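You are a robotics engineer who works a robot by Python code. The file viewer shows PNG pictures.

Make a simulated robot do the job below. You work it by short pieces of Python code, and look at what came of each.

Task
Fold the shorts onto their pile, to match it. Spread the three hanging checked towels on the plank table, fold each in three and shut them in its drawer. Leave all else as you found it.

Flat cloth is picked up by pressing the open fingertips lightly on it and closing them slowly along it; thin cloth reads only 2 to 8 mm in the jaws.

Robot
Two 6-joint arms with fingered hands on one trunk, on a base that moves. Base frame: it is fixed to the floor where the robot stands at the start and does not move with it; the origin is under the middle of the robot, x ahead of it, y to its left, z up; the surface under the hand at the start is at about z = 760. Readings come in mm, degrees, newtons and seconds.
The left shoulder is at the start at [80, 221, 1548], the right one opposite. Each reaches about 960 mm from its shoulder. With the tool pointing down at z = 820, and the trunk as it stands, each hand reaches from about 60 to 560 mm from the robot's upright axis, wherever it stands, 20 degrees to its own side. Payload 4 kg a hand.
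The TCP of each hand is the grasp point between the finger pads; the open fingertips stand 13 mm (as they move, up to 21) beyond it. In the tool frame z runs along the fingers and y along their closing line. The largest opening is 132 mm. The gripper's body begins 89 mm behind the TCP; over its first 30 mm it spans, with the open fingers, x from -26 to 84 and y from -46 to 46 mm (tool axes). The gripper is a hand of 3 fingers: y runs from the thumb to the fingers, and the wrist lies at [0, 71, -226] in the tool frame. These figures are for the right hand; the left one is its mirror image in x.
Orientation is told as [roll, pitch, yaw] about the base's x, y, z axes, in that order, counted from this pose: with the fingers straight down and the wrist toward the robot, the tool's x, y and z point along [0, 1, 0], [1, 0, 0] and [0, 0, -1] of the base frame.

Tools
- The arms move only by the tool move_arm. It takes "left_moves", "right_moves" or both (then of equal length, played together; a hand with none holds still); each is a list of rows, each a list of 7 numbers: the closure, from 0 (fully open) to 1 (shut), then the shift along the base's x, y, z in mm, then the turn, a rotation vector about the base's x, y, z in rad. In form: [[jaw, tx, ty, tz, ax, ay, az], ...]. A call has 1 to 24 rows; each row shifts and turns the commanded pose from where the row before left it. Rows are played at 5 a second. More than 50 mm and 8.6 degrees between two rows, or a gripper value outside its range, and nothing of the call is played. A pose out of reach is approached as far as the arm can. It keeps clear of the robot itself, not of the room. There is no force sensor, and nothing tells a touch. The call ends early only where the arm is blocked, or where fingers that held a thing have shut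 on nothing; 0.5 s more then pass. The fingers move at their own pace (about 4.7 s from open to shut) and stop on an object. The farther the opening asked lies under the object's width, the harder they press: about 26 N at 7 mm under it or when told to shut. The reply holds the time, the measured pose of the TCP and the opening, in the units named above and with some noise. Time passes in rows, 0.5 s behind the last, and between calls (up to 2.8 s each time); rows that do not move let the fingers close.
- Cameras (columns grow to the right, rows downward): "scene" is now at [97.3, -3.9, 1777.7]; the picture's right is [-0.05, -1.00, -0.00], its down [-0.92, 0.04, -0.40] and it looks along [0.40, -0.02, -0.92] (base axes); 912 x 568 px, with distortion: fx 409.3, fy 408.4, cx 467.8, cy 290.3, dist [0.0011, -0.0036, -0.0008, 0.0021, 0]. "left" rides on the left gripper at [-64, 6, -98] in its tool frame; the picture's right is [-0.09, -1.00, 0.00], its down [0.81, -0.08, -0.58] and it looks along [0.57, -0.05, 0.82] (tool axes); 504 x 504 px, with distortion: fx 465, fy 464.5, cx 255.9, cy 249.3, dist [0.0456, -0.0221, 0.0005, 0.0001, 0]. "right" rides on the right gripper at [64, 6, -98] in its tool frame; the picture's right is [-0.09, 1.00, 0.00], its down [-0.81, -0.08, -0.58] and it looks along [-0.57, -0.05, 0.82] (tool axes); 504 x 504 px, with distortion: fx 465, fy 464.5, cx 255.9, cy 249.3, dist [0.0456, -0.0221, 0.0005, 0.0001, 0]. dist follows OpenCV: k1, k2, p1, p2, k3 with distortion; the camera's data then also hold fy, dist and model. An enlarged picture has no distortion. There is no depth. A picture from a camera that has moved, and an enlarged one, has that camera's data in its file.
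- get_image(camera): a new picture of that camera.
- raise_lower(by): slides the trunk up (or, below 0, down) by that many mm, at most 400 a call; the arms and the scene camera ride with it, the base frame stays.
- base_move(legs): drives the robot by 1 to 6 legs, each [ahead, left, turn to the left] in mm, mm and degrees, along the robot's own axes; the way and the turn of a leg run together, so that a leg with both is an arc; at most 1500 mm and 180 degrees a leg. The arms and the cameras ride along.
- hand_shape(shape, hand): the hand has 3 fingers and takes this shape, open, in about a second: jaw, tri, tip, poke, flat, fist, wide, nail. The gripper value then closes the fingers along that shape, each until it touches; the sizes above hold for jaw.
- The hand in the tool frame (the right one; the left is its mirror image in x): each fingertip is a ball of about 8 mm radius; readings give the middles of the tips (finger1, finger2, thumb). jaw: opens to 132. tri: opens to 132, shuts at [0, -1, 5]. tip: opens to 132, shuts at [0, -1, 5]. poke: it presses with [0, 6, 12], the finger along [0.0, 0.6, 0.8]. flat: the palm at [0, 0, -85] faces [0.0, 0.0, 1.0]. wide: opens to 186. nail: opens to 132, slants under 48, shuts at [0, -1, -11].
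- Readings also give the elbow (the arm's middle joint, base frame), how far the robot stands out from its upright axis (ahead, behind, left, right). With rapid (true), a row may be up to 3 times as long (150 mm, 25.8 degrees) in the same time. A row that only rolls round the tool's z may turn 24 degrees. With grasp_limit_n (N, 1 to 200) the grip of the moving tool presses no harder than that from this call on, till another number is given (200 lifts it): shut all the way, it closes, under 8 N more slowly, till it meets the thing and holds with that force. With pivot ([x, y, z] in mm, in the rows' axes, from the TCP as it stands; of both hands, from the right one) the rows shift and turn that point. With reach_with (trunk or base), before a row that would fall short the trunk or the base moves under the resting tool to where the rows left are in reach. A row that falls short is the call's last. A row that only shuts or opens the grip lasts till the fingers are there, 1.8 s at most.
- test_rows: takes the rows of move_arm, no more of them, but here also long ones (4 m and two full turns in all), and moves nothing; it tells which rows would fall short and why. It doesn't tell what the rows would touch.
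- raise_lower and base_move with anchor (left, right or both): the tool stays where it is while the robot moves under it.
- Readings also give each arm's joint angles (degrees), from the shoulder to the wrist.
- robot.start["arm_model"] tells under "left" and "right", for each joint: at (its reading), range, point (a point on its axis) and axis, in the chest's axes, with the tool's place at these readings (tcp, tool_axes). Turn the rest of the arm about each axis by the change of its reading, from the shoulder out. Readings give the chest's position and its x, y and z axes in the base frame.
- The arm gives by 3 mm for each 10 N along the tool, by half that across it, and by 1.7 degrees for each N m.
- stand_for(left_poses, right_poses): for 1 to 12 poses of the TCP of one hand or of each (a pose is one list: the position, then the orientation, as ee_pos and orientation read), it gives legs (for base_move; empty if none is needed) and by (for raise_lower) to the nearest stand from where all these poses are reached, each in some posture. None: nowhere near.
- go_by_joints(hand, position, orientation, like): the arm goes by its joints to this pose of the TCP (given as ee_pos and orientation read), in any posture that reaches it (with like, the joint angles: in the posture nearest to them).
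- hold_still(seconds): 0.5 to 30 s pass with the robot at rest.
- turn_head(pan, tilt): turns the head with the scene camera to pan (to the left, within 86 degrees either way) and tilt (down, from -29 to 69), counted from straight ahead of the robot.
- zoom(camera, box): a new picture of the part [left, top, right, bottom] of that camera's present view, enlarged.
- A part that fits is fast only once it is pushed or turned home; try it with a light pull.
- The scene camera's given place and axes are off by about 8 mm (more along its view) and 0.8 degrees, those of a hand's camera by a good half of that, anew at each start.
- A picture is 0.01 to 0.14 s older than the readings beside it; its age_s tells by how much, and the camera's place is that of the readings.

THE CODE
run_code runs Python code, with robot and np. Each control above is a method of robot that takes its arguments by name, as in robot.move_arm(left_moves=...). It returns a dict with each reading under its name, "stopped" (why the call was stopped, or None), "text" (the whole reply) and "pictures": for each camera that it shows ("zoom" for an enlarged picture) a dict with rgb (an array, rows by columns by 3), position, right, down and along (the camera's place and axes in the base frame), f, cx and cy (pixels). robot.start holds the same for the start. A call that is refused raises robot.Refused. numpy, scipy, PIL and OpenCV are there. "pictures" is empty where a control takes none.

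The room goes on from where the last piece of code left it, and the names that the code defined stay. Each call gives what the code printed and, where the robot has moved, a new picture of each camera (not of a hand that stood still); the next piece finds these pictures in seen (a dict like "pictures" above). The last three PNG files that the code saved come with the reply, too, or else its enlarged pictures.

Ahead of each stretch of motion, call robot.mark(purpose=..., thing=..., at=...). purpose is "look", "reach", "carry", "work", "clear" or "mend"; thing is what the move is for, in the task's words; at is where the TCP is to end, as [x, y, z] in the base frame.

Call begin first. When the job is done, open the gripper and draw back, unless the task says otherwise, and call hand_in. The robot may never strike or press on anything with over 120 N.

Request:
begin()

```text
The code runs in /workdir/runs/start0.
time: 0.0
left_ee_pos: [483.4, 85.9, 857.2]
left_orientation: [0.0, 0.1, 0.0]
left_finger_gap: 131.9
left_shape: jaw
left_fingertips: [[-11.6, 73.6, 5.4], [12.4, 74.1, 5.2], [0.1, -75.3, 4.0]]
left_joint angles: [-15.9, 21.2, 0.0, 53.3, 11.0, -113.0, 16.7]
left_elbow: [245.0, 174.0, 1212.0]
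right_ee_pos: [437.2, -315.5, 836.2]
right_orientation: [0.1, 0.0, -0.1]
right_finger_gap: 131.9
right_shape: jaw
right_fingertips: [[11.8, 74.0, 5.1], [-12.8, 74.6, 5.3], [-0.5, -74.9, 4.6]]
right_joint angles: [12.5, 12.1, 0.0, 62.8, -8.6, -113.9, -13.1]
right_elbow: [193.0, -246.0, 1189.0]
trunk travel left (down, up): [-800.0, 40.0]
robot x, y, heading: [0.6, 0.4, -0.0]
stands out: [620.0, 290.0, 310.0, 360.0]
chest position: [3.8, -0.9, 1547.8]
chest axes: [[1.0, 0.0, -0.0025], [0.0, 1.0, 0.0006], [0.0025, -0.0006, 1.0]]
head pan, tilt: [-2.7, 66.5]
at 0 s; pictures: scene, right, left
```

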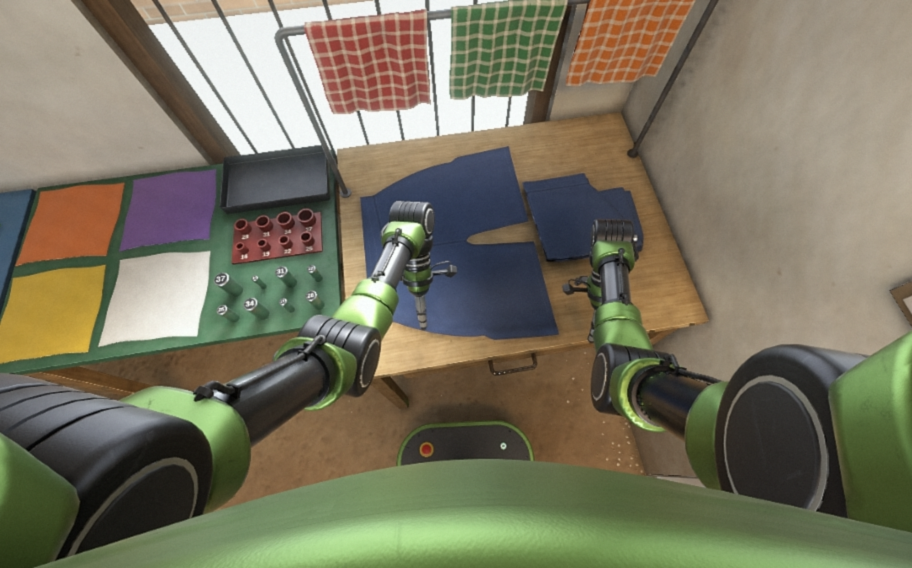

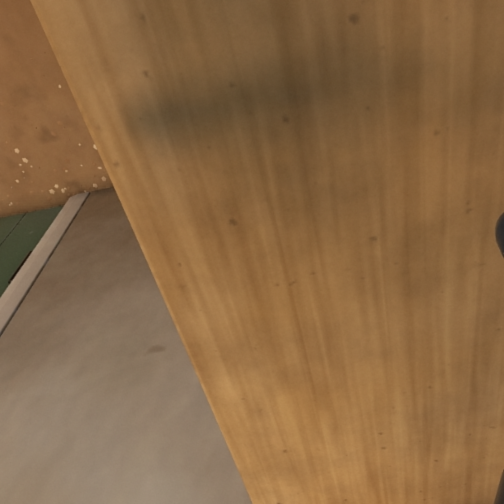

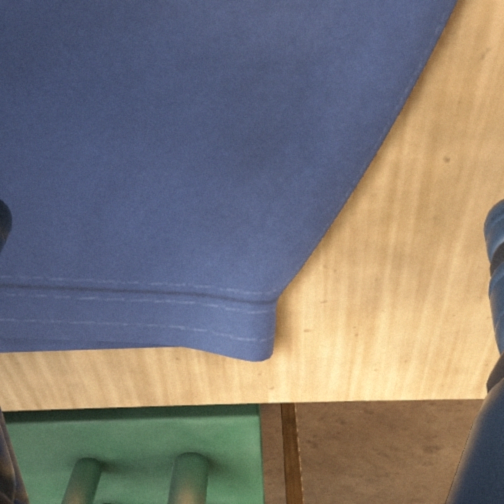

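```python
import json, pickle
from PIL import Image
print(robot.start.keys())
print(robot.start['arm_model'])
for k,p in robot.start['pictures'].items():
    print(k,{a:b for a,b in p.items() if a!='rgb'})
z1=robot.zoom(camera='scene',box=[330,110,730,380])
z2=robot.zoom(camera='scene',box=[500,150,670,290])
z3=robot.zoom(camera='scene',box=[260,0,730,170])
print({a:b for a,b in z1['pictures']['zoom'].items() if a!='rgb'}, z1['pictures']['zoom']['rgb'].shape)
```

```text
dict_keys(['stopped', 'text', 'time', 'left_ee_pos', 'left_orientation', 'left_finger_gap', 'left_shape', 'left_fingertips', 'left_joint angles', 'left_elbow', 'right_ee_pos', 'right_orientation', 'right_finger_gap', 'right_shape', 'right_fingertips', 'right_joint angles', 'right_elbow', 'trunk travel left (down, up)', 'robot x, y, heading', 'stands out', 'chest position', 'chest axes', 'head pan, tilt', 'pictures', 'arm_model'])
{'left': {'at': [-15.9, 21.22, 0.0, 53.26, 11.04, -112.95, 16.67], 'range': [[-107.0, 107.0], [-66.0, 124.0], [0.0, 0.0], [2.0, 147.0], [-164.0, 164.0], [-115.0, 115.0], [-172.0, 172.0]], 'point': [[75.9, 221.7, 103.8], [76.2, 221.7, 0.2], [115.6, 210.5, -104.6], [241.6, 174.6, -335.2], [333.4, 148.5, -400.8], [549.1, 87.1, -462.4], [504.3, 87.0, -516.2]], 'axis': [[-0.0025, 0.0006, 1.0], [-0.2739, -0.9618, -0.0001], [0.0, 0.0, 0.0], [-0.2739, -0.9618, -0.0001], [-0.9274, 0.2641, 0.265], [-0.22, -0.9579, 0.1845], [0.6403, 0.0009, 0.7682]], 'slides': [False, False, False, False, False, False, False], 'tcp': [479.1, 86.9, -688.3], 'tool_axes': [[-0.0004, 1.0, -0.0009], [1.0, 0.0004, 0.0033], [0.0033, -0.0009, -1.0]]}, 'right': {'at': [12.52, 12.08, 0.0, 62.79, -8.65, -113.86, -13.13], 'range': [[-107.0, 107.0], [-66.0, 124.0], [0.0, 0.0], [2.0, 147.0], [-164.0, 164.0], [-115.0, 115.0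], [-172.0, 172.0]], 'point': [[75.9, -219.9, 104.1], [76.2, -220.0, 0.5], [99.4, -225.1, -109.5], [189.9, -245.2, -358.0], [283.5, -266.0, -423.0], [502.8, -314.7, -483.1], [458.0, -314.6, -536.9]], 'axis': [[0.0025, -0.0006, -1.0], [-0.2168, -0.9762, 0.0], [0.0, 0.0, 0.0], [-0.2168, -0.9762, 0.0], [0.943, -0.2094, -0.2586], [-0.1764, -0.9735, 0.1453], [-0.6395, 0.0011, -0.7688]], 'slides': [False, False, False, False, False, False, False], 'tcp': [433.1, -314.6, -709.0], 'tool_axes': [[0.0018, 1.0, 0.0], [1.0, -0.0018, 0.0043], [0.0043, 0.0, -1.0]]}}
scene {'position': array([  97.3,   -3.9, 1777.7]), 'right': array([-4.650e-02, -9.989e-01, -4.000e-04]), 'down': array([-0.917 ,  0.0429, -0.3966]), 'along': array([ 0.3962, -0.018 , -0.918 ]), 'f': 409.3, 'cx': 467.8, 'cy': 290.3, 'fy': 408.4, 'dist': array([ 0.0011, -0.0036, -0.0008,  0.0021,  0.    ]), 'model': 'radial', 'age_s': 0.025}
right {'position': array([ 443.5, -252.3,  934.2]), 'right': array([ 0.9955, -0.094 ,  0.0019]), 'down': array([-0.078 , -0.8152,  0.5738]), 'along': array([-0.0524, -0.5714, -0.819 ]), 'f': 465.0, 'cx': 255.9, 'cy': 249.3, 'fy': 464.5, 'dist': array([ 0.0456, -0.0221,  0.0005,  0.0001,  0.    ]), 'model': 'radial', 'age_s': 0.027}
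left {'position': array([490.4,  22. , 954.6]), 'right': array([-9.957e-01, -9.360e-02, -8.000e-04]), 'down': array([-0.0769,  0.8142,  0.5756]), 'along': array([-0.0532,  0.573 , -0.8177]), 'f': 465.0, 'cx': 255.9, 'cy': 249.3, 'fy': 464.5, 'dist': array([ 0.0456, -0.0221,  0.0005,  0.0001,  0.    ]), 'model': 'radial', 'age_s': 0.038}
{'position': array([  97.3,   -3.9, 1777.7]), 'right': array([-4.650e-02, -9.989e-01, -4.000e-04]), 'down': array([-0.917 ,  0.0429, -0.3966]), 'along': array([ 0.3962, -0.018 , -0.918 ]), 'f': 864.1, 'cx': 326.0, 'cy': 381.3, 'age_s': 0.025} (572, 912, 3)
at 0 s; pictures: 002_zoom.png, 003_zoom.png, 004_zoom.png
```

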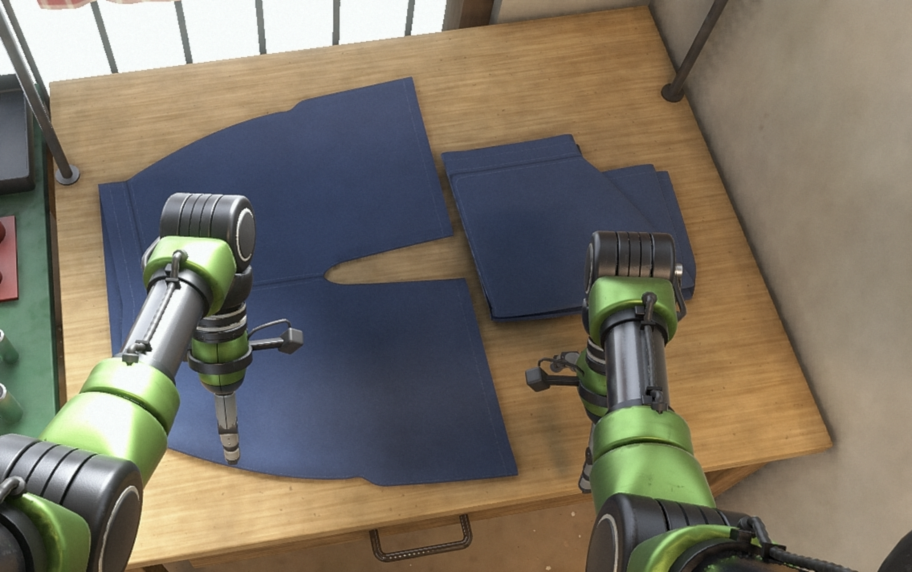

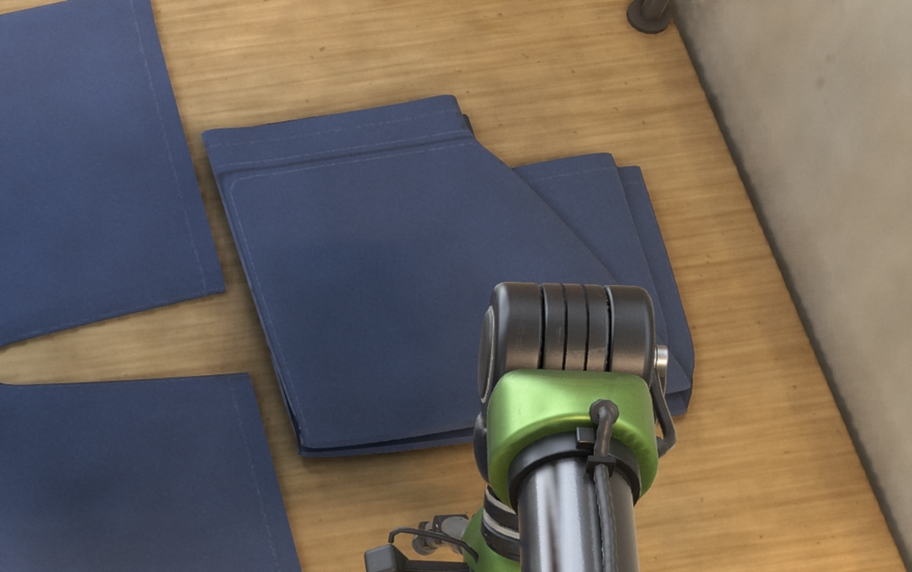

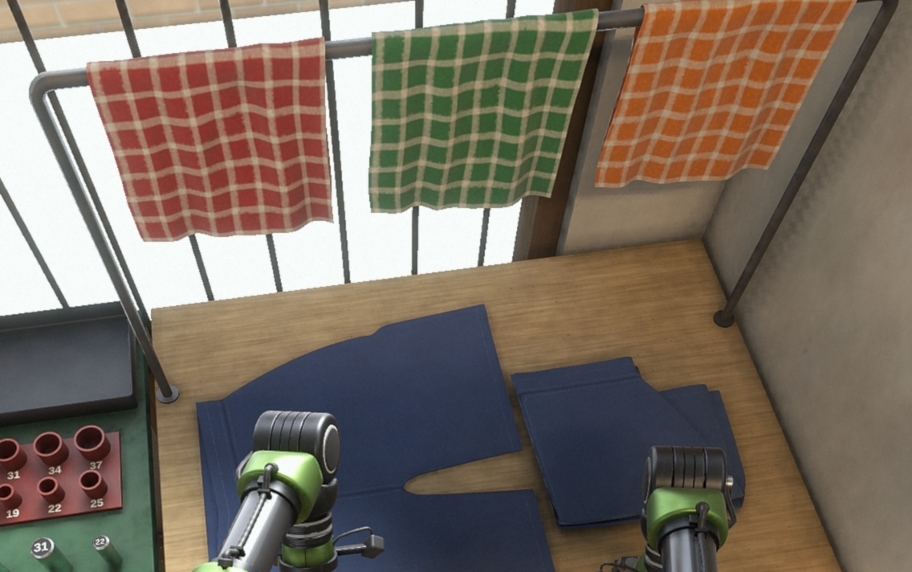

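```python
import cv2
from PIL import Image, ImageDraw
from scipy.spatial.transform import Rotation as Rot
np.set_printoptions(precision=1,suppress=True,linewidth=160)
def K_(p):
    return np.array([[p['f'],0,p['cx']],[0,p.get('fy',p['f']),p['cy']],[0,0,1.]]), np.array(p.get('dist',np.zeros(5)),float)
def Rc(p): return np.array([p['right'],p['down'],p['along']],float)
def ray(p,uv):
    K,d=K_(p)
    n=cv2.undistortPoints(np.array(uv,float).reshape(1,1,2),K,d).ravel()
    v=Rc(p).T@np.array([n[0],n[1],1.]); return np.array(p['position'],float), v/np.linalg.norm(v)
def onz(p,uv,z=760):
    o,v=ray(p,uv); return o+v*(z-o[2])/v[2]
def onplane(p,uv,p0,n):
    o,v=ray(p,uv); n=np.array(n,float); return o+v*((np.array(p0)-o)@n)/(v@n)
def proj(p,P):
    K,d=K_(p); P=np.array(P,float).reshape(-1,3)
    c=(P-np.array(p['position']))@Rc(p).T
    x=c[:,0]/c[:,2]; y=c[:,1]/c[:,2]; r2=x*x+y*y
    k=1+d[0]*r2+d[1]*r2*r2+d[4]*r2**3
    xd=x*k+2*d[2]*x*y+d[3]*(r2+2*x*x); yd=y*k+d[2]*(r2+2*y*y)+2*d[3]*x*y
    out=np.stack([K[0,0]*xd+K[0,2],K[1,1]*yd+K[1,2]],1)
    out[c[:,2]<=0]=-1e4
    return out
def tri(*obs):
    A=np.zeros((3,3));b=np.zeros(3);rs=[]
    for p,uv in obs:
        o,v=ray(p,uv);M=np.eye(3)-np.outer(v,v);A+=M;b+=M@o;rs.append((o,M))
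    X=np.linalg.solve(A,b); return X,[round(float(np.linalg.norm(M@(X-o))),1) for o,M in rs]
def ortho(p,xr,yr,z=760,s=1.0,name='ortho.png',grid=50,pts=None,gain=1.0):
    xs=np.arange(xr[1],xr[0],-1/s); ys=np.arange(yr[1],yr[0],-1/s)
    X,Y=np.meshgrid(xs,ys,indexing='ij')
    uv=proj(p,np.stack([X.ravel(),Y.ravel(),np.full(X.size,z)],1)).astype(np.float32)
    im=cv2.remap(np.ascontiguousarray(p['rgb']),uv[:,0].reshape(X.shape),uv[:,1].reshape(X.shape),cv2.INTER_CUBIC)
    if gain!=1: im=np.clip(im.astype(float)*gain,0,255).astype(np.uint8)
    I=Image.fromarray(im); d=ImageDraw.Draw(I,'RGBA')
    if grid:
        for x in range(int(np.ceil(xr[0]/grid))*grid,int(xr[1]),grid):
            r=(xr[1]-x)*s; d.line([(0,r),(I.width,r)],fill=(255,255,255,60)); d.text((2,r-10),str(x),fill=(255,255,0,255))
        for y in range(int(np.ceil(yr[0]/grid))*grid,int(yr[1]),grid):
            c=(yr[1]-y)*s; d.line([(c,0),(c,I.height)],fill=(255,255,255,60)); d.text((c+2,2),str(y),fill=(255,255,0,255))
    if pts is not None:
        for q in pts:
            r=(xr[1]-q[0])*s;c=(yr[1]-q[1])*s; d.ellipse([c-3,r-3,c+3,r+3],outline=(255,0,0,255))
    if name: I.save(name)
    return im
S0=robot.start['pictures']['scene']
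Z1=z1['pictures']['zoom'];Z2=z2['pictures']['zoom'];Z3=z3['pictures']['zoom']
ortho(Z1,(250,1100),(-700,400),s=1.0,name='o1.png')
ortho(Z2,(520,900),(-520,-140),z=775,s=2.4,name='o2.png',gain=1.6)
for n,uv in dict(tFL=(50,82),tFR=(649,5),tNR=(832,446),tNL=(130,564),postL=(67,175),postR=(672,93),wF=(99,184),hemFo=(412,77),hemFi=(453,236),crotch=(324,276),hemNi=(466,279),hemNo=(517,474),pFL=(443,153),pNL=(492,320),pWR=(571,134),pHR=(667,172),pNR=(693,297)).items():
    print(n,onz(Z1,uv))
L0=robot.start['pictures']['left'];R0=robot.start['pictures']['right']
print('waist near',onz(L0,(270,360)),onz(L0,(0,351)),'table left edge',onz(L0,(0,410)),onz(L0,(480,399)))
print('table near edge',onz(R0,(30,0)),onz(R0,(250,503)))
```

```text
tFL [1047.4  369.3  760. ]
tFR [1159.7 -563.7  760. ]
tNR [ 419.7 -647.8  760. ]
tNL [313.5 217.2 760. ]
postL [875.  331.3 760. ]
postR [ 982.5 -563.7  760. ]
wF [857.2 284.7 760. ]
hemFo [1031.5 -177.2  760. ]
hemFi [ 747.1 -209.5  760. ]
crotch [691.8 -28.4 760. ]
hemNi [ 678.2 -219.9  760. ]
hemNo [ 401.9 -252.   760. ]
pFL [ 888.4 -209.9  760. ]
pNL [ 614.6 -247.4  760. ]
pWR [ 913.7 -400.4  760. ]
pHR [ 840. -527.  760.]
pNR [ 636.4 -520.5  760. ]
waist near [461.4 240.2 760. ] [622.7 246.6 760. ] table left edge [634.6 304.3 760. ] [321.5 263.3 760. ]
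table near edge [ 368.  -267.2  760. ] [ 406.9 -597.7  760. ]
at 0 s; pictures: o1.png, o2.png
```

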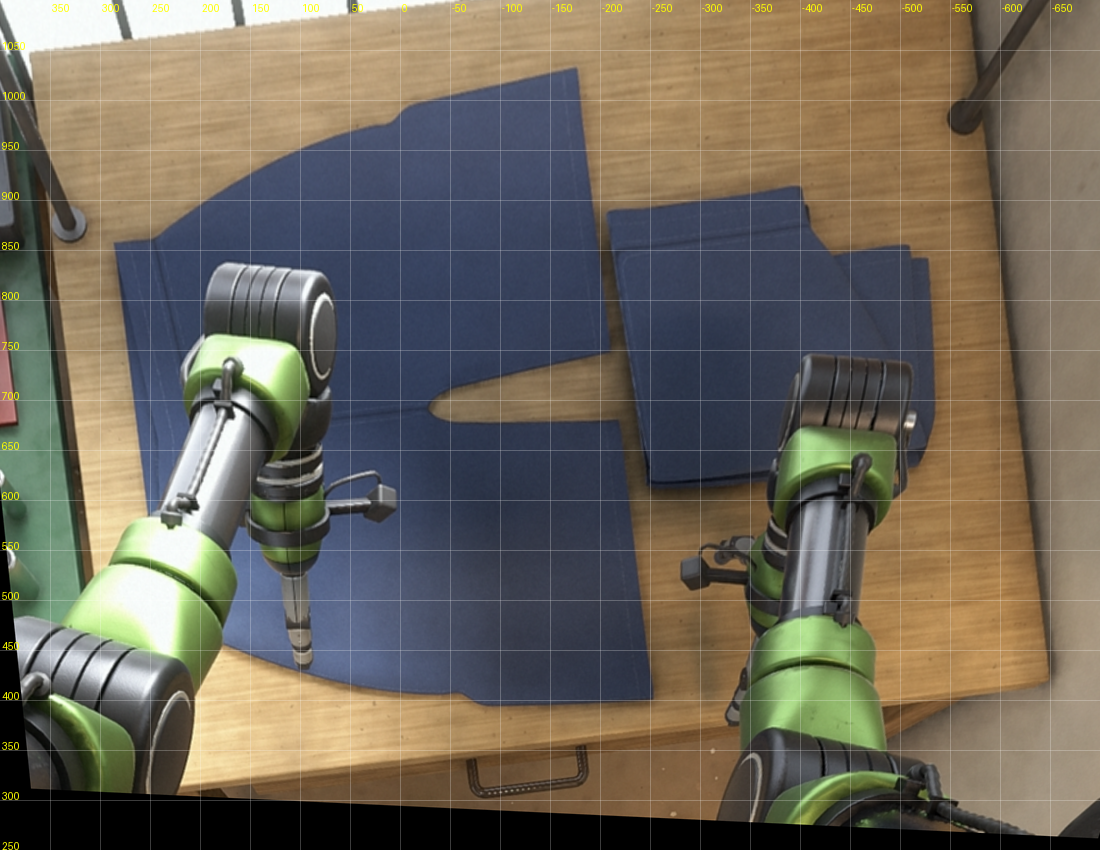

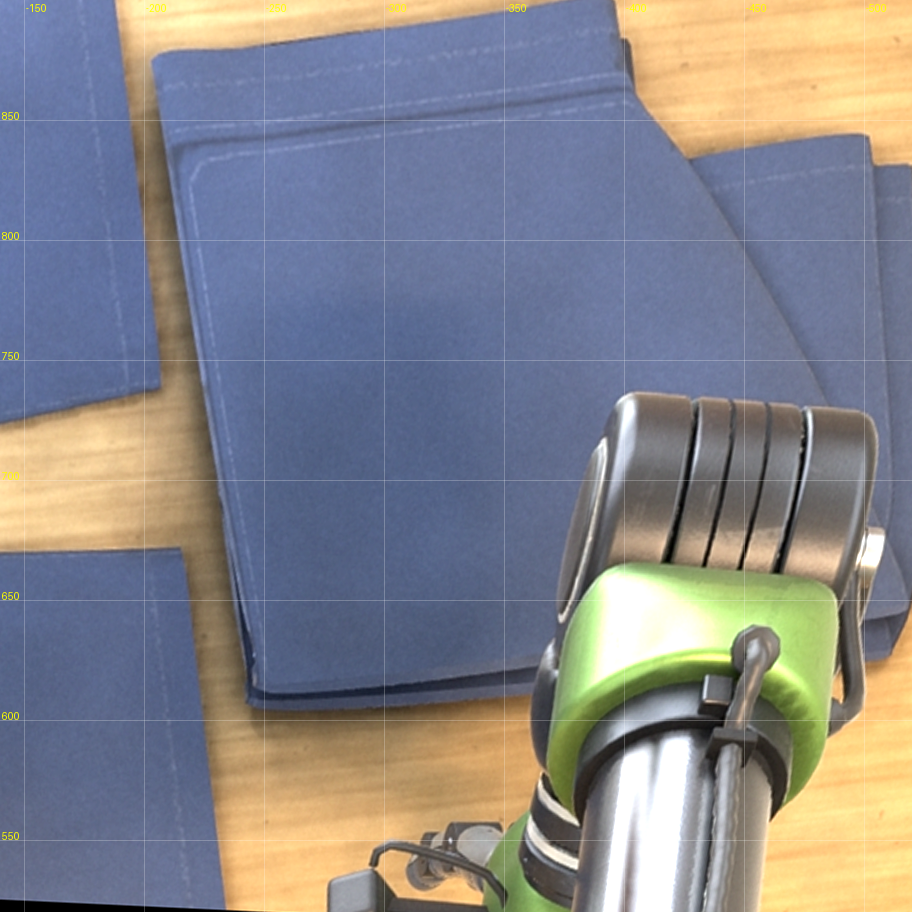

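```python
from scipy.optimize import least_squares
AM=robot.start['arm_model']
R0m=np.array([[0,1,0],[1,0,0],[0,0,-1.]]).T
def ori2R(o): return Rot.from_euler('xyz',o,degrees=True).as_matrix()@R0m
def R2ori(R): return Rot.from_matrix(R@R0m.T).as_euler('xyz',degrees=True)
def rod(a,t):
    Kx=np.array([[0,-a[2],a[1]],[a[2],0,-a[0]],[-a[1],a[0],0]]); return np.eye(3)+np.sin(t)*Kx+(1-np.cos(t))*Kx@Kx
def fk(h,q,full=False):
    m=AM[h]; R=np.eye(3); t=np.zeros(3); pts=[]
    for i in range(7):
        p=np.array(m['point'][i]); pts.append(R@p+t)
        a=np.array(m['axis'][i])
        if np.linalg.norm(a)<.5: continue
        Ri=rod(a/np.linalg.norm(a),np.radians(q[i]-m['at'][i]))
        t=R@(p-Ri@p)+t; R=R@Ri
    P=R@np.array(m['tcp'])+t; A=R@np.array(m['tool_axes']).T
    return (P,A,pts) if full else (P,A)
IDX=[0,1,3,4,5,6]
def ik(h,P,R,stand,q0=None):
    # stand = (x,y,heading deg,chest z)
    Rz=rod([0,0,1],np.radians(stand[2])); c=np.array([stand[0],stand[1],stand[3]])+Rz@np.array([3.2,-1.3,0])
    Pl=Rz.T@(np.array(P,float)-c); Rl=Rz.T@R
    rg=np.array(AM[h]['range'])[IDX]
    q0=np.array(AM[h]['at'] if q0 is None else q0,float)
    def f(x):
        q=np.zeros(7);q[IDX]=x;p,A=fk(h,q)
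        return np.r_[p-Pl,200*Rot.from_matrix(A@Rl.T).as_rotvec()]
    s=least_squares(f,np.clip(q0[IDX],rg[:,0]+.01,rg[:,1]-.01),bounds=(rg[:,0],rg[:,1]),max_nfev=40)
    q=np.zeros(7);q[IDX]=s.x
    return q,np.linalg.norm(s.fun)
for h in('left','right'):
    P,A,pts=fk(h,AM[h]['at'],True)
    print(h,np.linalg.norm(pts[3]-pts[1]),np.linalg.norm(pts[5]-pts[3]),A.T@(pts[5]-P))
    print(ik(h,robot.start[h+'_ee_pos'],ori2R(robot.start[h+'_orientation']),(0.6,0.4,0,1547.8)))
# rail
pl=onz(Z1,(67,175));pr=onz(Z1,(672,93)); d=(pr-pl);d/=np.linalg.norm(d); nrm=np.array([-d[1],d[0],0]);print(d,nrm,np.degrees(np.arctan2(nrm[1],nrm[0])))
for n,uv in dict(railL=(60,78),railM=(348,48),railR=(620,18),redTL=(88,64),redTR=(324,40),redBL=(143,240),redBR=(333,221),grTL=(372,35),grTR=(597,10),grBL=(370,211),grBR=(551,196),orBL=(596,186),orBR=(768,167)).items():
    print(n,onplane(Z3,uv,pl,nrm))
robot.zoom(camera='scene',box=[515,215,595,270])
robot.zoom(camera='scene',box=[570,165,650,220])
robot.zoom(camera='scene',box=[350,310,730,480])
```

```text
left 376.92005783720236 344.08187979026155 [  -0.    70.7 -225.7]
(array([ -15.9,   21.8,    0. ,   51.9,   11. , -112.5,   16.5]), np.float64(1.290308504960246e-13))
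right 376.94161351593965 344.0736403736851 [   0.    70.7 -225.6]
(array([  12.5,   12.5,    0. ,   61.6,   -8.6, -113.4,  -13.1]), np.float64(6.999859532607593e-13))
[ 0.1 -1.   0. ] [1.  0.1 0. ] 6.848660778620496
railL [ 878.8  300.  1257.9]
railM [ 912.9   16.2 1256.6]
railR [ 946.6 -264.9 1257. ]
redTL [ 882.5  269.2 1268.3]
redTR [ 910.1   39.5 1266.9]
redBL [ 881.1  280.5 1054.1]
redBR [ 908.9   48.9 1047.6]
grTL [ 915.8   -8.5 1266.7]
grTR [ 943.4 -238.2 1267.4]
grBL [ 914.5    2.3 1055.8]
grBR [ 942.3 -228.7 1044.8]
orBL [ 949.1 -285.7 1051.7]
orBR [ 976.5 -514.  1048.3]
at 0 s; pictures: 005_zoom.png, 006_zoom.png, 007_zoom.png
```

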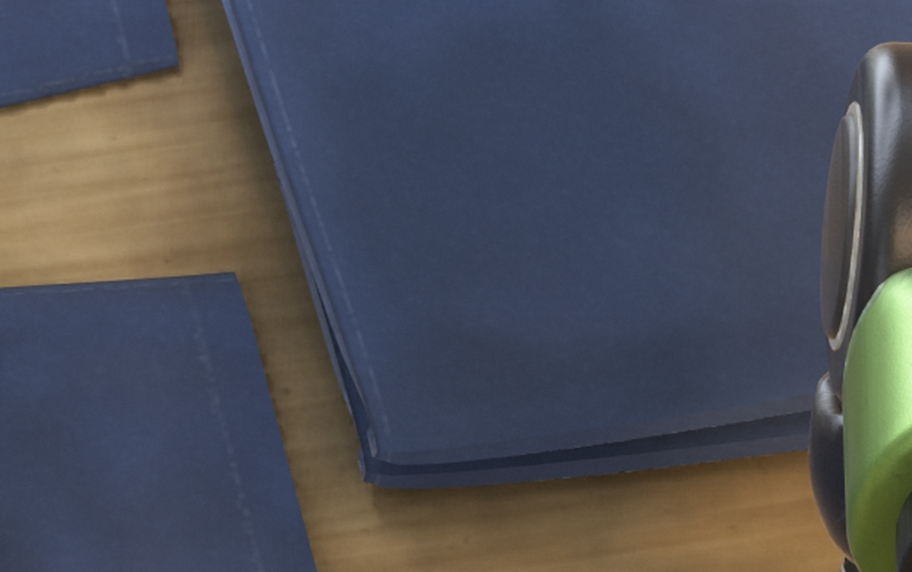

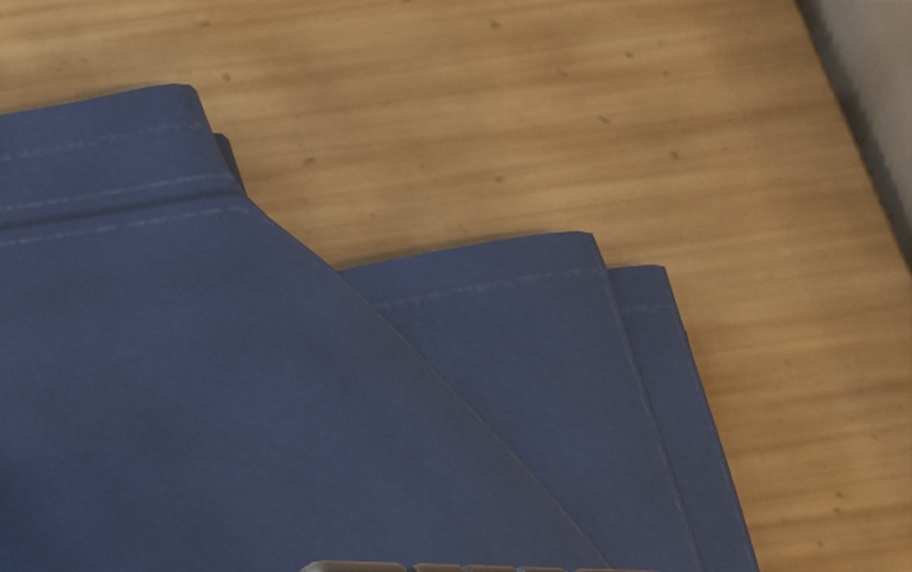

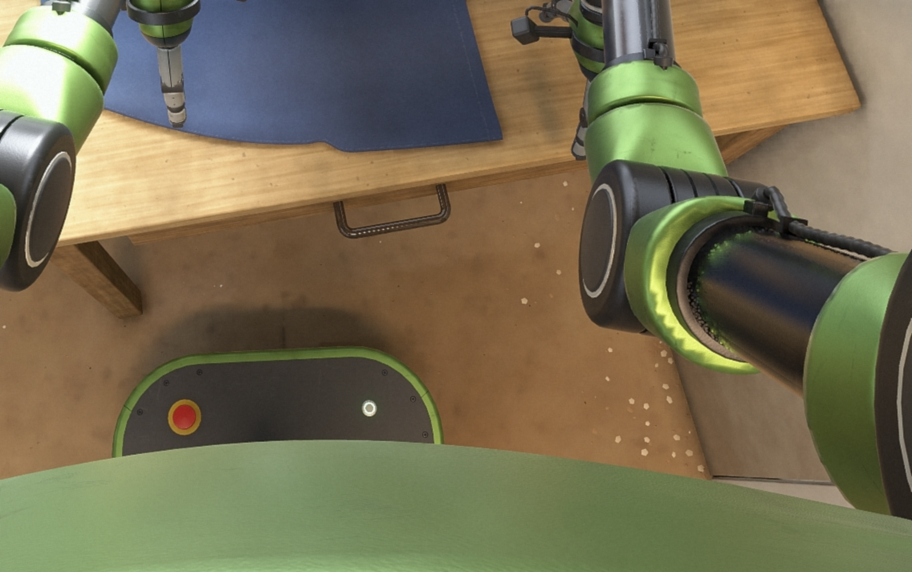

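```python
TH=6.85
RT=rod([0,0,1],np.radians(TH))
def B(p): return RT@np.array(p,float)      # table frame (u,v,z) -> base
def T(p): return RT.T@np.array(p,float)
def Rz(d): return rod([0,0,1],np.radians(d))
def hand(yaw,tilt=0,az=0):
    # table-frame tool rotation: yaw about z, then fingers tilted by `tilt` toward azimuth az
    a=np.array([np.sin(np.radians(az)),-np.cos(np.radians(az)),0])
    return rod(a,np.radians(tilt))@Rz(yaw)@R0m
def stand(u,v,zc,hd=0):
    b=B([u,v,0]); return (b[0],b[1],TH+hd,zc)
def chk(h,P,R,st,q0=None):
    q,e=ik(h,B(P),RT@R,st,q0)
    _,_,pts=fk(h,q,True); Rr=Rz(st[2]); c=np.array([st[0],st[1],st[3]])
    return q,e,T(Rr@pts[3]+c),T(Rr@pts[5]+c)
print(hand(-90,30)[:,2],hand(-90,30)[:,1])
for st in [stand(150,-70,1250),stand(130,-70,1200),stand(170,-70,1300)]:
    print(st)
    for h,P,R in [('right',(980,-285,773),hand(-90,30)),('right',(980,-285,773),hand(-90,40)),('right',(685,-285,1030),hand(-20,25,30)),('right',(390,-285,790),hand(30,35,30)),('right',(390,-285,790),hand(0,20,30)),
                  ('left',(865,140,773),hand(90,20)),('left',(865,140,773),hand(60,15,-30)),('left',(685,140,930),hand(20,25,-30)),('left',(505,140,790),hand(-30,40,-30))]:
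        print(h,P,*[np.round(x) for x in chk(h,P,R,st)])
def tips(r,h):
    R=ori2R(r[h+'_orientation']); return np.array(r[h+'_ee_pos'])+np.array(r[h+'_fingertips'])@R.T
print(proj(Z1,tips(robot.start,'left')),proj(Z1,tips(robot.start,'right')))
robot.zoom(camera='scene',box=[390,280,470,340])
robot.zoom(camera='scene',box=[550,270,650,350])
```

```text
[ 0.5  0.  -0.9] [ 0. -1.  0.]
(np.float64(157.27820188973513), np.float64(-51.60975886721152), 6.85, 1250)
right (980, -285, 773) [  6.  47.   0.  40.  46. -69.  63.] 0.0 [ 526. -320. 1024.] [ 864. -354.  968.]
right (980, -285, 773) [  6.  39.   0.  51.  50. -65.  57.] 0.0 [ 492. -318.  985.] [ 832. -354.  946.]
right (685, -285, 1030) [  11.    6.    0.  136.   46. -115.   42.] 153.0 [ 302. -304.  882.] [ 540. -349. 1127.]
right (390, -285, 790) [  20.  -42.    0.  147.   -3. -110.  -52.] 20.0 [  17. -213.  946.] [ 336. -330.  998.]
right (390, -285, 790) [  11.  -44.    0.  147.    5. -115.  -11.] 49.0 [  -4. -247.  955.] [ 332. -310.  994.]
left (865, 140, 773) [  6.  30.   0.  73.  42. -89.  81.] 0.0 [445. 175. 944.] [785. 212. 985.]
left (865, 140, 773) [   7.   42.    0.   52.   41. -107.   55.] 0.0 [ 505.  188. 1000.] [847. 232. 991.]
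left (685, 140, 930) [   8.    1.    0.  129.   35. -115.   32.] 116.0 [273. 158. 876.] [ 557.  196. 1067.]
left (505, 140, 790) [  10.  -26.    0.  141.   -0. -115.  -40.] 1.0 [101. 129. 895.] [ 422.  187. 1007.]
(np.float64(137.42096582830078), np.float64(-53.99516784691935), 6.85, 1200)
right (980, -285, 773) [  6.  52.   0.  39.  45. -72.  66.] 0.0 [ 523. -321.  999.] [ 864. -354.  968.]
right (980, -285, 773) [  6.  43.   0.  52.  48. -68.  61.] 0.0 [ 490. -319.  954.] [ 832. -354.  946.]
right (685, -285, 1030) [  14.   16.    0.  132.   60. -115.   53.] 165.0 [ 340. -322.  850.] [ 550. -373. 1118.]
right (390, -285, 790) [  24.  -36.    0.  147.    1. -115.  -56.] 54.0 [  36. -213.  873.] [ 339. -349.  963.]
right (390, -285, 790) [  11.  -41.    0.  147.    8. -115.  -11.] 84.0 [  -5. -249.  891.] [ 327. -313.  951.]
left (865, 140, 773) [  6.  35.   0.  74.  42. -92.  85.] 0.0 [450. 177. 914.] [785. 212. 985.]
left (865, 140, 773) [   7.   47.    0.   52.   42. -110.   59.] 0.0 [506. 189. 974.] [847. 232. 991.]
left (685, 140, 930) [   8.    6.    0.  129.   40. -115.   37.] 133.0 [286. 163. 832.] [ 550.  202. 1049.]
left (505, 140, 790) [  10.  -24.    0.  146.    1. -115.  -39.] 25.0 [ 88. 131. 843.] [396. 184. 988.]
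(np.float64(177.1354379511695), np.float64(-49.224349887503685), 6.85, 1300)
right (980, -285, 773) [  6.  44.   0.  37.  48. -66.  58.] 0.0 [ 534. -320. 1059.] [ 864. -354.  968.]
right (980, -285, 773) [  6.  36.   0.  47.  52. -61.  51.] 0.0 [ 498. -318. 1022.] [ 832. -354.  946.]
right (685, -285, 1030) [   9.   -1.    0.  137.   38. -115.   35.] 137.0 [ 279. -295.  925.] [ 541. -336. 1145.]
right (390, -285, 790) [ 21. -49.   0. 144.  -4. -97. -51.] 0.0 [   3. -198. 1027.] [ 325. -319. 1015.]
right (390, -285, 790) [  13.  -44.    0.  142.    4. -115.  -15.] 27.0 [  18. -239. 1005.] [ 353. -314. 1014.]
left (865, 140, 773) [  6.  26.   0.  71.  42. -85.  77.] 0.0 [443. 174. 979.] [785. 212. 985.]
left (865, 140, 773) [   8.   39.    0.   51.   40. -103.   52.] 0.0 [ 508.  186. 1031.] [847. 232. 991.]
left (685, 140, 930) [   7.   -3.    0.  127.   31. -115.   27.] 98.0 [267. 154. 924.] [ 568.  193. 1085.]
left (505, 140, 790) [  11.  -31.    0.  135.   -0. -105.  -41.] 0.0 [ 89. 120. 959.] [ 423.  187. 1008.]
[[242.9 338.6]
 [222.8 339. ]
 [233.5 457.4]] [[559.6 367.1]
 [579.8 365.9]
 [590.5 486.2]]
at 0 s; pictures: 008_zoom.png, 009_zoom.png
```

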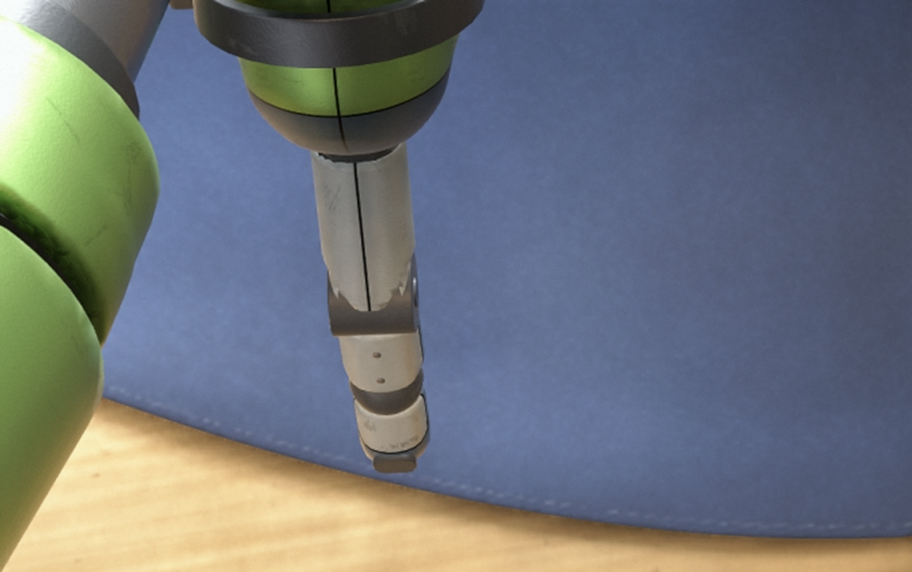

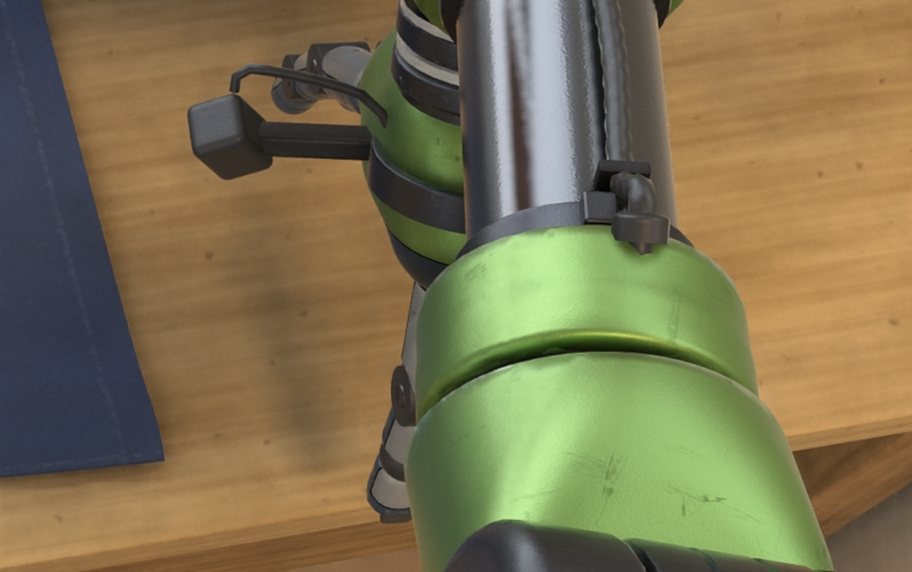

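```python
Z7=robot.zoom(camera='scene',box=[350,310,730,480])['pictures']['zoom']
print('leg foot',T(onz(Z7,(141,316),0)),T(onz(Z7,(117,318),0)),T(onz(Z7,(141,292),0)))
for z in(200,300): print('base',z,onz(Z7,(280,348),z),onz(Z7,(113,450),z),onz(Z7,(442,435),z))
for z in(670,700): print('handle',z,T(onz(Z7,(347,235),z)),T(onz(Z7,(446,218),z)))
for z in(600,640): print('front',z,T(onz(Z7,(131,245),z)))
from scipy.interpolate import PchipInterpolator
from scipy.spatial.transform import RotationSpline, Slerp
last=robot.start
CMD={}; JAW={'left':0.,'right':0.}
def meas(h,r=None):
    r=r or last
    return T(r[h+'_ee_pos']), RT.T@ori2R(r[h+'_orientation'])
def sync(*hs):
    for h in hs or ('left','right'): CMD[h]=meas(h)
sync()
def show(r):
    print('t',r['time'],'stopped',r['stopped'],'| stand',T([*r['robot x, y, heading'][:2],0])[:2],round(r['robot x, y, heading'][2]-TH,1),'chest',r['chest position'][2])
    for h in('left','right'):
        P,R=meas(h,r)
        print(' ',h,'P',P,'err',P-CMD[h][0],'rot',round(np.degrees(Rot.from_matrix(R@CMD[h][1].T).magnitude()),1),'gap',r[h+'_finger_gap'],'q',np.round(r[h+'_joint angles']))
        print('     tips',r[h+'_fingertips'],'z',(P+np.array(r[h+'_fingertips'])@R.T)[:,2])
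def cur_stand():
    return (*last['robot x, y, heading'],last['chest position'][2])
def plan(way,step=42,ang=7.5,smooth=True,nmin=1,start=None):
    # way: {hand:[(P,R,jaw),...]} table frame; same number of waypoints for both; returns dense absolute poses
    hs=list(way); n=len(way[hs[0]])
    W={h:[(start[h] if start else (CMD[h][0],CMD[h][1],JAW[h]))]+list(way[h]) for h in hs}
    dt=[]
    for i in range(n):
        c=0.3
        for h in hs:
            a,b=W[h][i],W[h][i+1]
            c=max(c,np.linalg.norm(np.array(b[0],float)-a[0])/step,np.degrees(Rot.from_matrix(b[1]@a[1].T).magnitude())/ang)
        dt.append(c)
    t=np.r_[0,np.cumsum(dt)]; N=max(nmin,int(np.ceil(t[-1])))
    while True:
        ts=np.linspace(0,t[-1],N+1); out={}; ok=True
        for h in hs:
            Ps=np.array([np.array(w[0],float) for w in W[h]])
            P=PchipInterpolator(t,Ps)(ts) if smooth and n>1 else np.stack([np.interp(ts,t,Ps[:,k]) for k in range(3)],1)
            Rs=Slerp(t,Rot.from_matrix([w[1] for w in W[h]]))(np.clip(ts,0,t[-1]))
            J=np.interp(ts,t,[w[2] for w in W[h]])
            if np.linalg.norm(np.diff(P,axis=0),axis=1).max()>min(49,step*1.3) or np.degrees((Rs[1:]*Rs[:-1].inv()).magnitude()).max()>8.4: ok=False
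            out[h]=[(P[i],Rs[i].as_matrix(),float(J[i])) for i in range(1,N+1)]
        if ok: return out
        N+=1
def rows_of(h,poses):
    P,R=CMD[h]; rows=[]
    for p,r,j in poses:
        rows.append([float(np.clip(j,0,1)),*map(float,B(np.array(p,float)-P)),*map(float,B(Rot.from_matrix(r@R.T).as_rotvec()))]); P,R=np.array(p,float),r
    return rows
def sim(pl,st=None,q0=None,every=1,verbose=True):
    st=st or cur_stand(); res={}
    for h in pl:
        q=np.array((q0 or {}).get(h,last[h+'_joint angles']),float); worst=0
        for i,(p,r,j) in enumerate(pl[h]):
            q2,e,el,wr=chk(h,p,r,st,q); jump=np.abs(q2-q).max(); q=q2; worst=max(worst,e)
            if verbose and (i%every==0 or e>1 or i==len(pl[h])-1): print(h,i,np.round(p),'q',np.round(q[IDX]),'e',round(e),'jump',round(jump),'elb',np.round(el),'wr',np.round(wr))
        res[h]=(q,worst)
    return res
def test(pl):
    kw={h+'_moves':rows_of(h,pl[h][:24]) for h in pl}
    print(robot.test_rows(**kw)['text'])
LOG=[]
def play(pl,quiet=False,**kw):
    global last
    n=len(next(iter(pl.values())))
    k=int(np.ceil(n/24)); cuts=np.linspace(0,n,k+1).round().astype(int)
    for a,b in zip(cuts[:-1],cuts[1:]):
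        r=robot.move_arm(**{h+'_moves':rows_of(h,pl[h][a:b]) for h in pl},**kw); last=r; LOG.append(r)
        for h in pl: CMD[h]=(np.array(pl[h][b-1][0],float),pl[h][b-1][1]); JAW[h]=pl[h][b-1][2]
        bad=r['stopped'] or any(np.linalg.norm(meas(h)[0]-CMD[h][0])>15 for h in pl)
        if bad:
            show(r); print(r['text']); raise RuntimeError('move fell short')
    if not quiet: show(r)
    return r
def mark(purpose,thing,P): robot.mark(purpose=purpose,thing=thing,at=[float(round(x)) for x in B(P)])
def drive(u,v,hd=0,**kw):
    global last
    x,y,a=last['robot x, y, heading']; d=Rz(a).T@(B([u,v,0])-np.array([x,y,0])); da=TH+hd-a
    if abs(da)>0.5:   # the way and the turn run together: an arc
        t=np.radians(da); M=np.array([[np.sin(t),-(1-np.cos(t))],[1-np.cos(t),np.sin(t)]])/t
        d=np.r_[np.linalg.solve(M,d[:2]),0]
    last=robot.base_move(legs=[[float(d[0]),float(d[1]),float(da)]],**kw); LOG.append(last); sync(); show(last); return last
def trunk(by,**kw):
    global last
    last=robot.raise_lower(by=by,**kw); LOG.append(last); sync(); show(last); return last
st=stand(165,-90,1300)
s0={'right':(np.array([600,-400,836.]),hand(0),0),'left':(np.array([650,0,857.]),hand(0),0)}
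print(robot.stand_for(right_poses=[[*map(float,B((980,-280,775))),*map(float,R2ori(RT@hand(-90,32)))]],left_poses=[[*map(float,B((865,150,775))),*map(float,R2ori(RT@hand(70,22,-20)))]]))
```

```text
leg foot [362.9 195.    0. ] [366.4 236.8   0. ] [403.8 190.6   0. ]
base 200 [252.4  -3.9 200. ] [119.9 249.  200. ] [ 117.7 -238.7  200. ]
base 300 [242.6  -3.9 300. ] [118.5 233.  300. ] [ 116.4 -223.8  300. ]
handle 670 [ 312.  -122.9  670. ] [ 312.4 -237.3  670. ]
handle 700 [ 306.2 -120.   700. ] [ 306.6 -231.3  700. ]
front 600 [356.6 126.8 600. ]
front 640 [347.7 122.  640. ]
{'stopped': None, 'text': 'legs: [[225.0, -75.0, 0.0], [0.0, 0.0, 15.0]]\nby: -400.0', 'legs': [[225.0, -75.0, 0.0], [0.0, 0.0, 15.0]], 'by': -400.0, 'pictures': {}}
at 0 s; pictures: scene, 010_zoom.png
```

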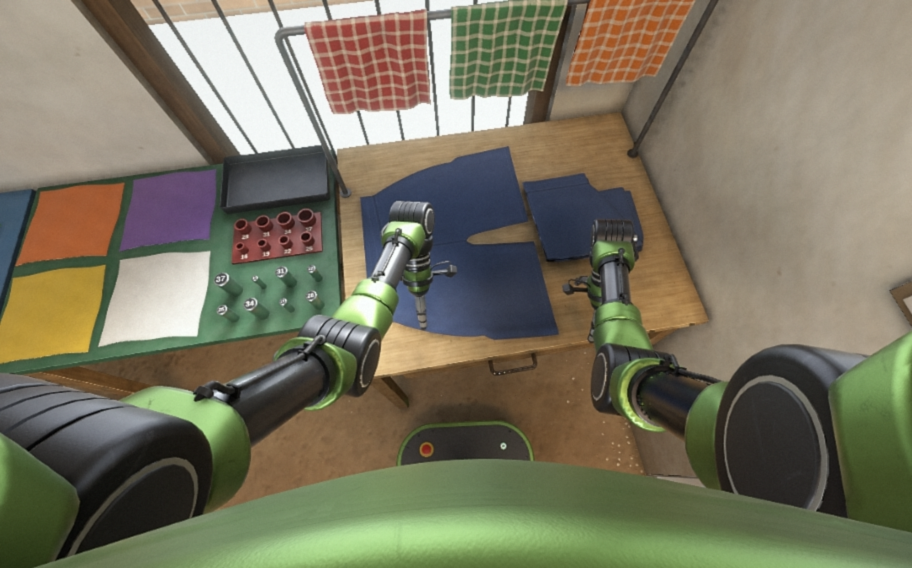

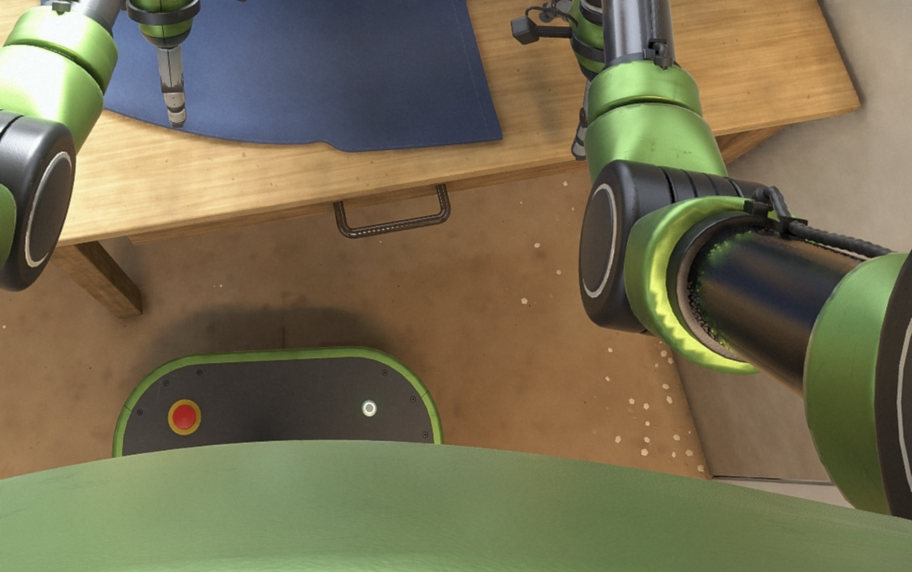

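```python
mark('reach','shorts',(648,-4,857))
r=drive(165,-90)
print(r['text'])
```

```text
t 2.6 stopped None | stand [168.1 -89.4] -0.0 chest 1547.8
  left P [648.3  -4.3 857.3] err [0. 0. 0.] rot 0.0 gap 131.9 q [ -16.   21.    0.   53.   11. -113.   17.]
     tips [[-11.6, 73.6, 5.4], [12.4, 74.1, 5.2], [0.1, -75.3, 4.0]] z [851.8 852.  853.4]
  right P [ 602.6 -405.9  836.7] err [0. 0. 0.] rot 0.0 gap 131.9 q [  12.   12.    0.   63.   -9. -114.  -13.]
     tips [[11.8, 74.0, 5.1], [-12.8, 74.6, 5.3], [-0.5, -74.9, 4.6]] z [831.5 831.2 832.2]
time: 2.6
left_ee_pos: [644.2, 73.1, 857.3]
left_orientation: [0.0, 0.1, 7.0]
left_finger_gap: 131.9
left_shape: jaw
left_fingertips: [[-11.6, 73.6, 5.4], [12.4, 74.1, 5.2], [0.1, -75.3, 4.0]]
left_joint angles: [-15.9, 21.3, 0.0, 53.2, 11.0, -113.0, 16.7]
left_elbow: [398.0, 131.0, 1212.0]
right_ee_pos: [646.7, -331.1, 836.7]
right_orientation: [0.1, 0.1, 6.8]
right_finger_gap: 131.9
right_shape: jaw
right_fingertips: [[11.8, 74.0, 5.1], [-12.8, 74.6, 5.3], [-0.5, -74.9, 4.6]]
right_joint angles: [12.5, 12.1, 0.0, 62.8, -8.6, -113.9, -13.1]
right_elbow: [397.0, -292.0, 1189.0]
trunk travel left (down, up): [-800.0, 40.0]
robot x, y, heading: [177.6, -68.7, 6.8]
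stands out: [620.0, 290.0, 310.0, 360.0]
chest position: [178.3, -71.1, 1547.8]
chest axes: [[0.9927, 0.1208, -0.0017], [-0.1208, 0.9927, 0.0003], [0.0017, -0.0001, 1.0]]
head pan, tilt: [-2.7, 66.5]
at 3 s; pictures: scene, right, left
```

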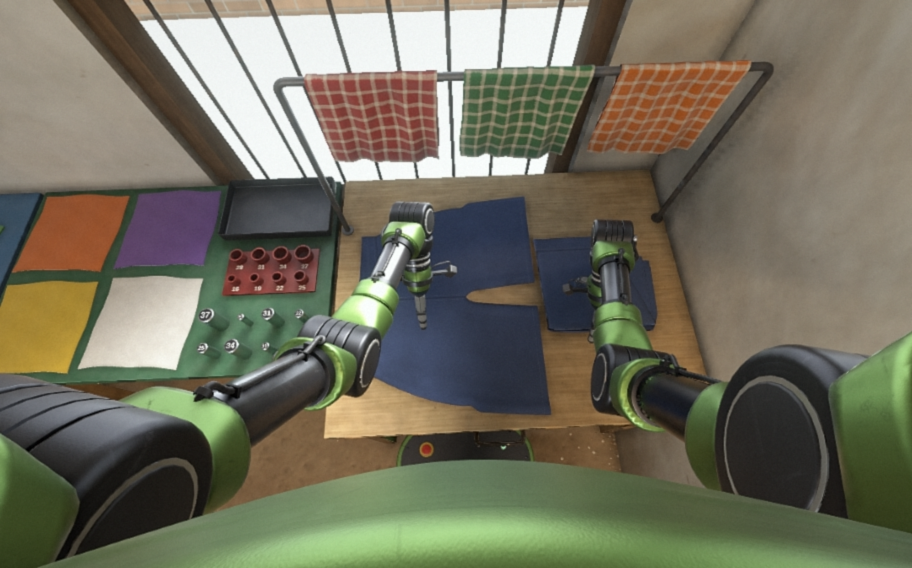

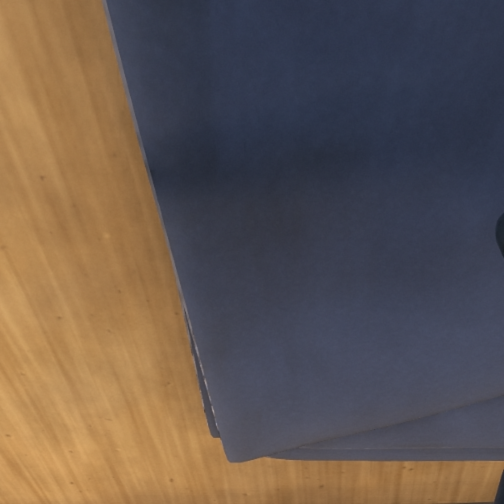

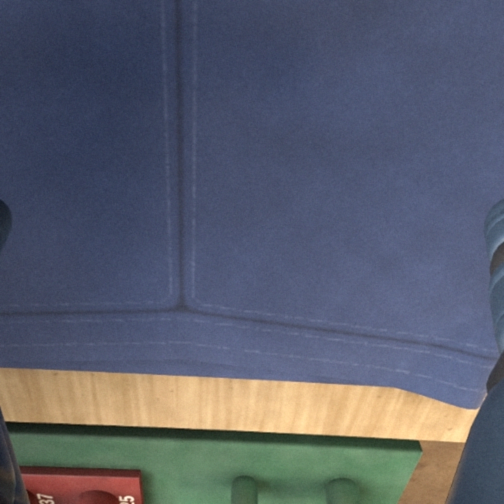

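```python
S1=seen['scene'];L1=seen['left'];R1=seen['right']
def orthoT(p,ur,vr,z=760,s=1.0,name='ortho.png',grid=50,pts=None,gain=1.0):
    q=dict(p)
    for k in('position','right','down','along'): q[k]=T(p[k])
    return ortho(q,ur,vr,z,s,name,grid,pts,gain)
def oz(p,uv,z=760): return T(onz(p,uv,z))
def triT(*o):
    X,e=tri(*o); return T(X),e
def zoom(box,cam='scene'): return robot.zoom(camera=cam,box=[int(b) for b in box])['pictures']['zoom']
Za=zoom([310,160,730,450])
orthoT(Za,(300,1120),(-720,280),name='o1.png')
a=orthoT(L0,(400,720),(100,330),s=2,name=None,grid=0);b=orthoT(L1,(400,720),(100,330),s=2,name=None,grid=0)
Image.fromarray(np.hstack([a,b])).save('o2.png')
Image.fromarray(Za['rgb']).save('o3.png')
print('waist notch',triT((L0,(185,347)),(L1,(397,387))))
print('green corner',triT((L0,(258,404)),(L1,(421,443))))
print('left edge',oz(L1,(0,421)),oz(L1,(465,442)),'waist',oz(L1,(180,374),764),'seam',oz(L1,(183,308),764),oz(L1,(178,0),764))
```

```text
waist notch (array([538.7, 175.6, 754. ]), [1.0, 1.0])
green corner (array([495.7, 252.3, 741.1]), [0.5, 0.5])
left edge [801.6 226.2 760. ] [479.4 220.1 760. ] waist [680.4 163.1 764. ] seam [678.9 108.4 764. ] [681.3 -41.6 764. ]
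at 3 s; pictures: o1.png, o2.png, o3.png
```

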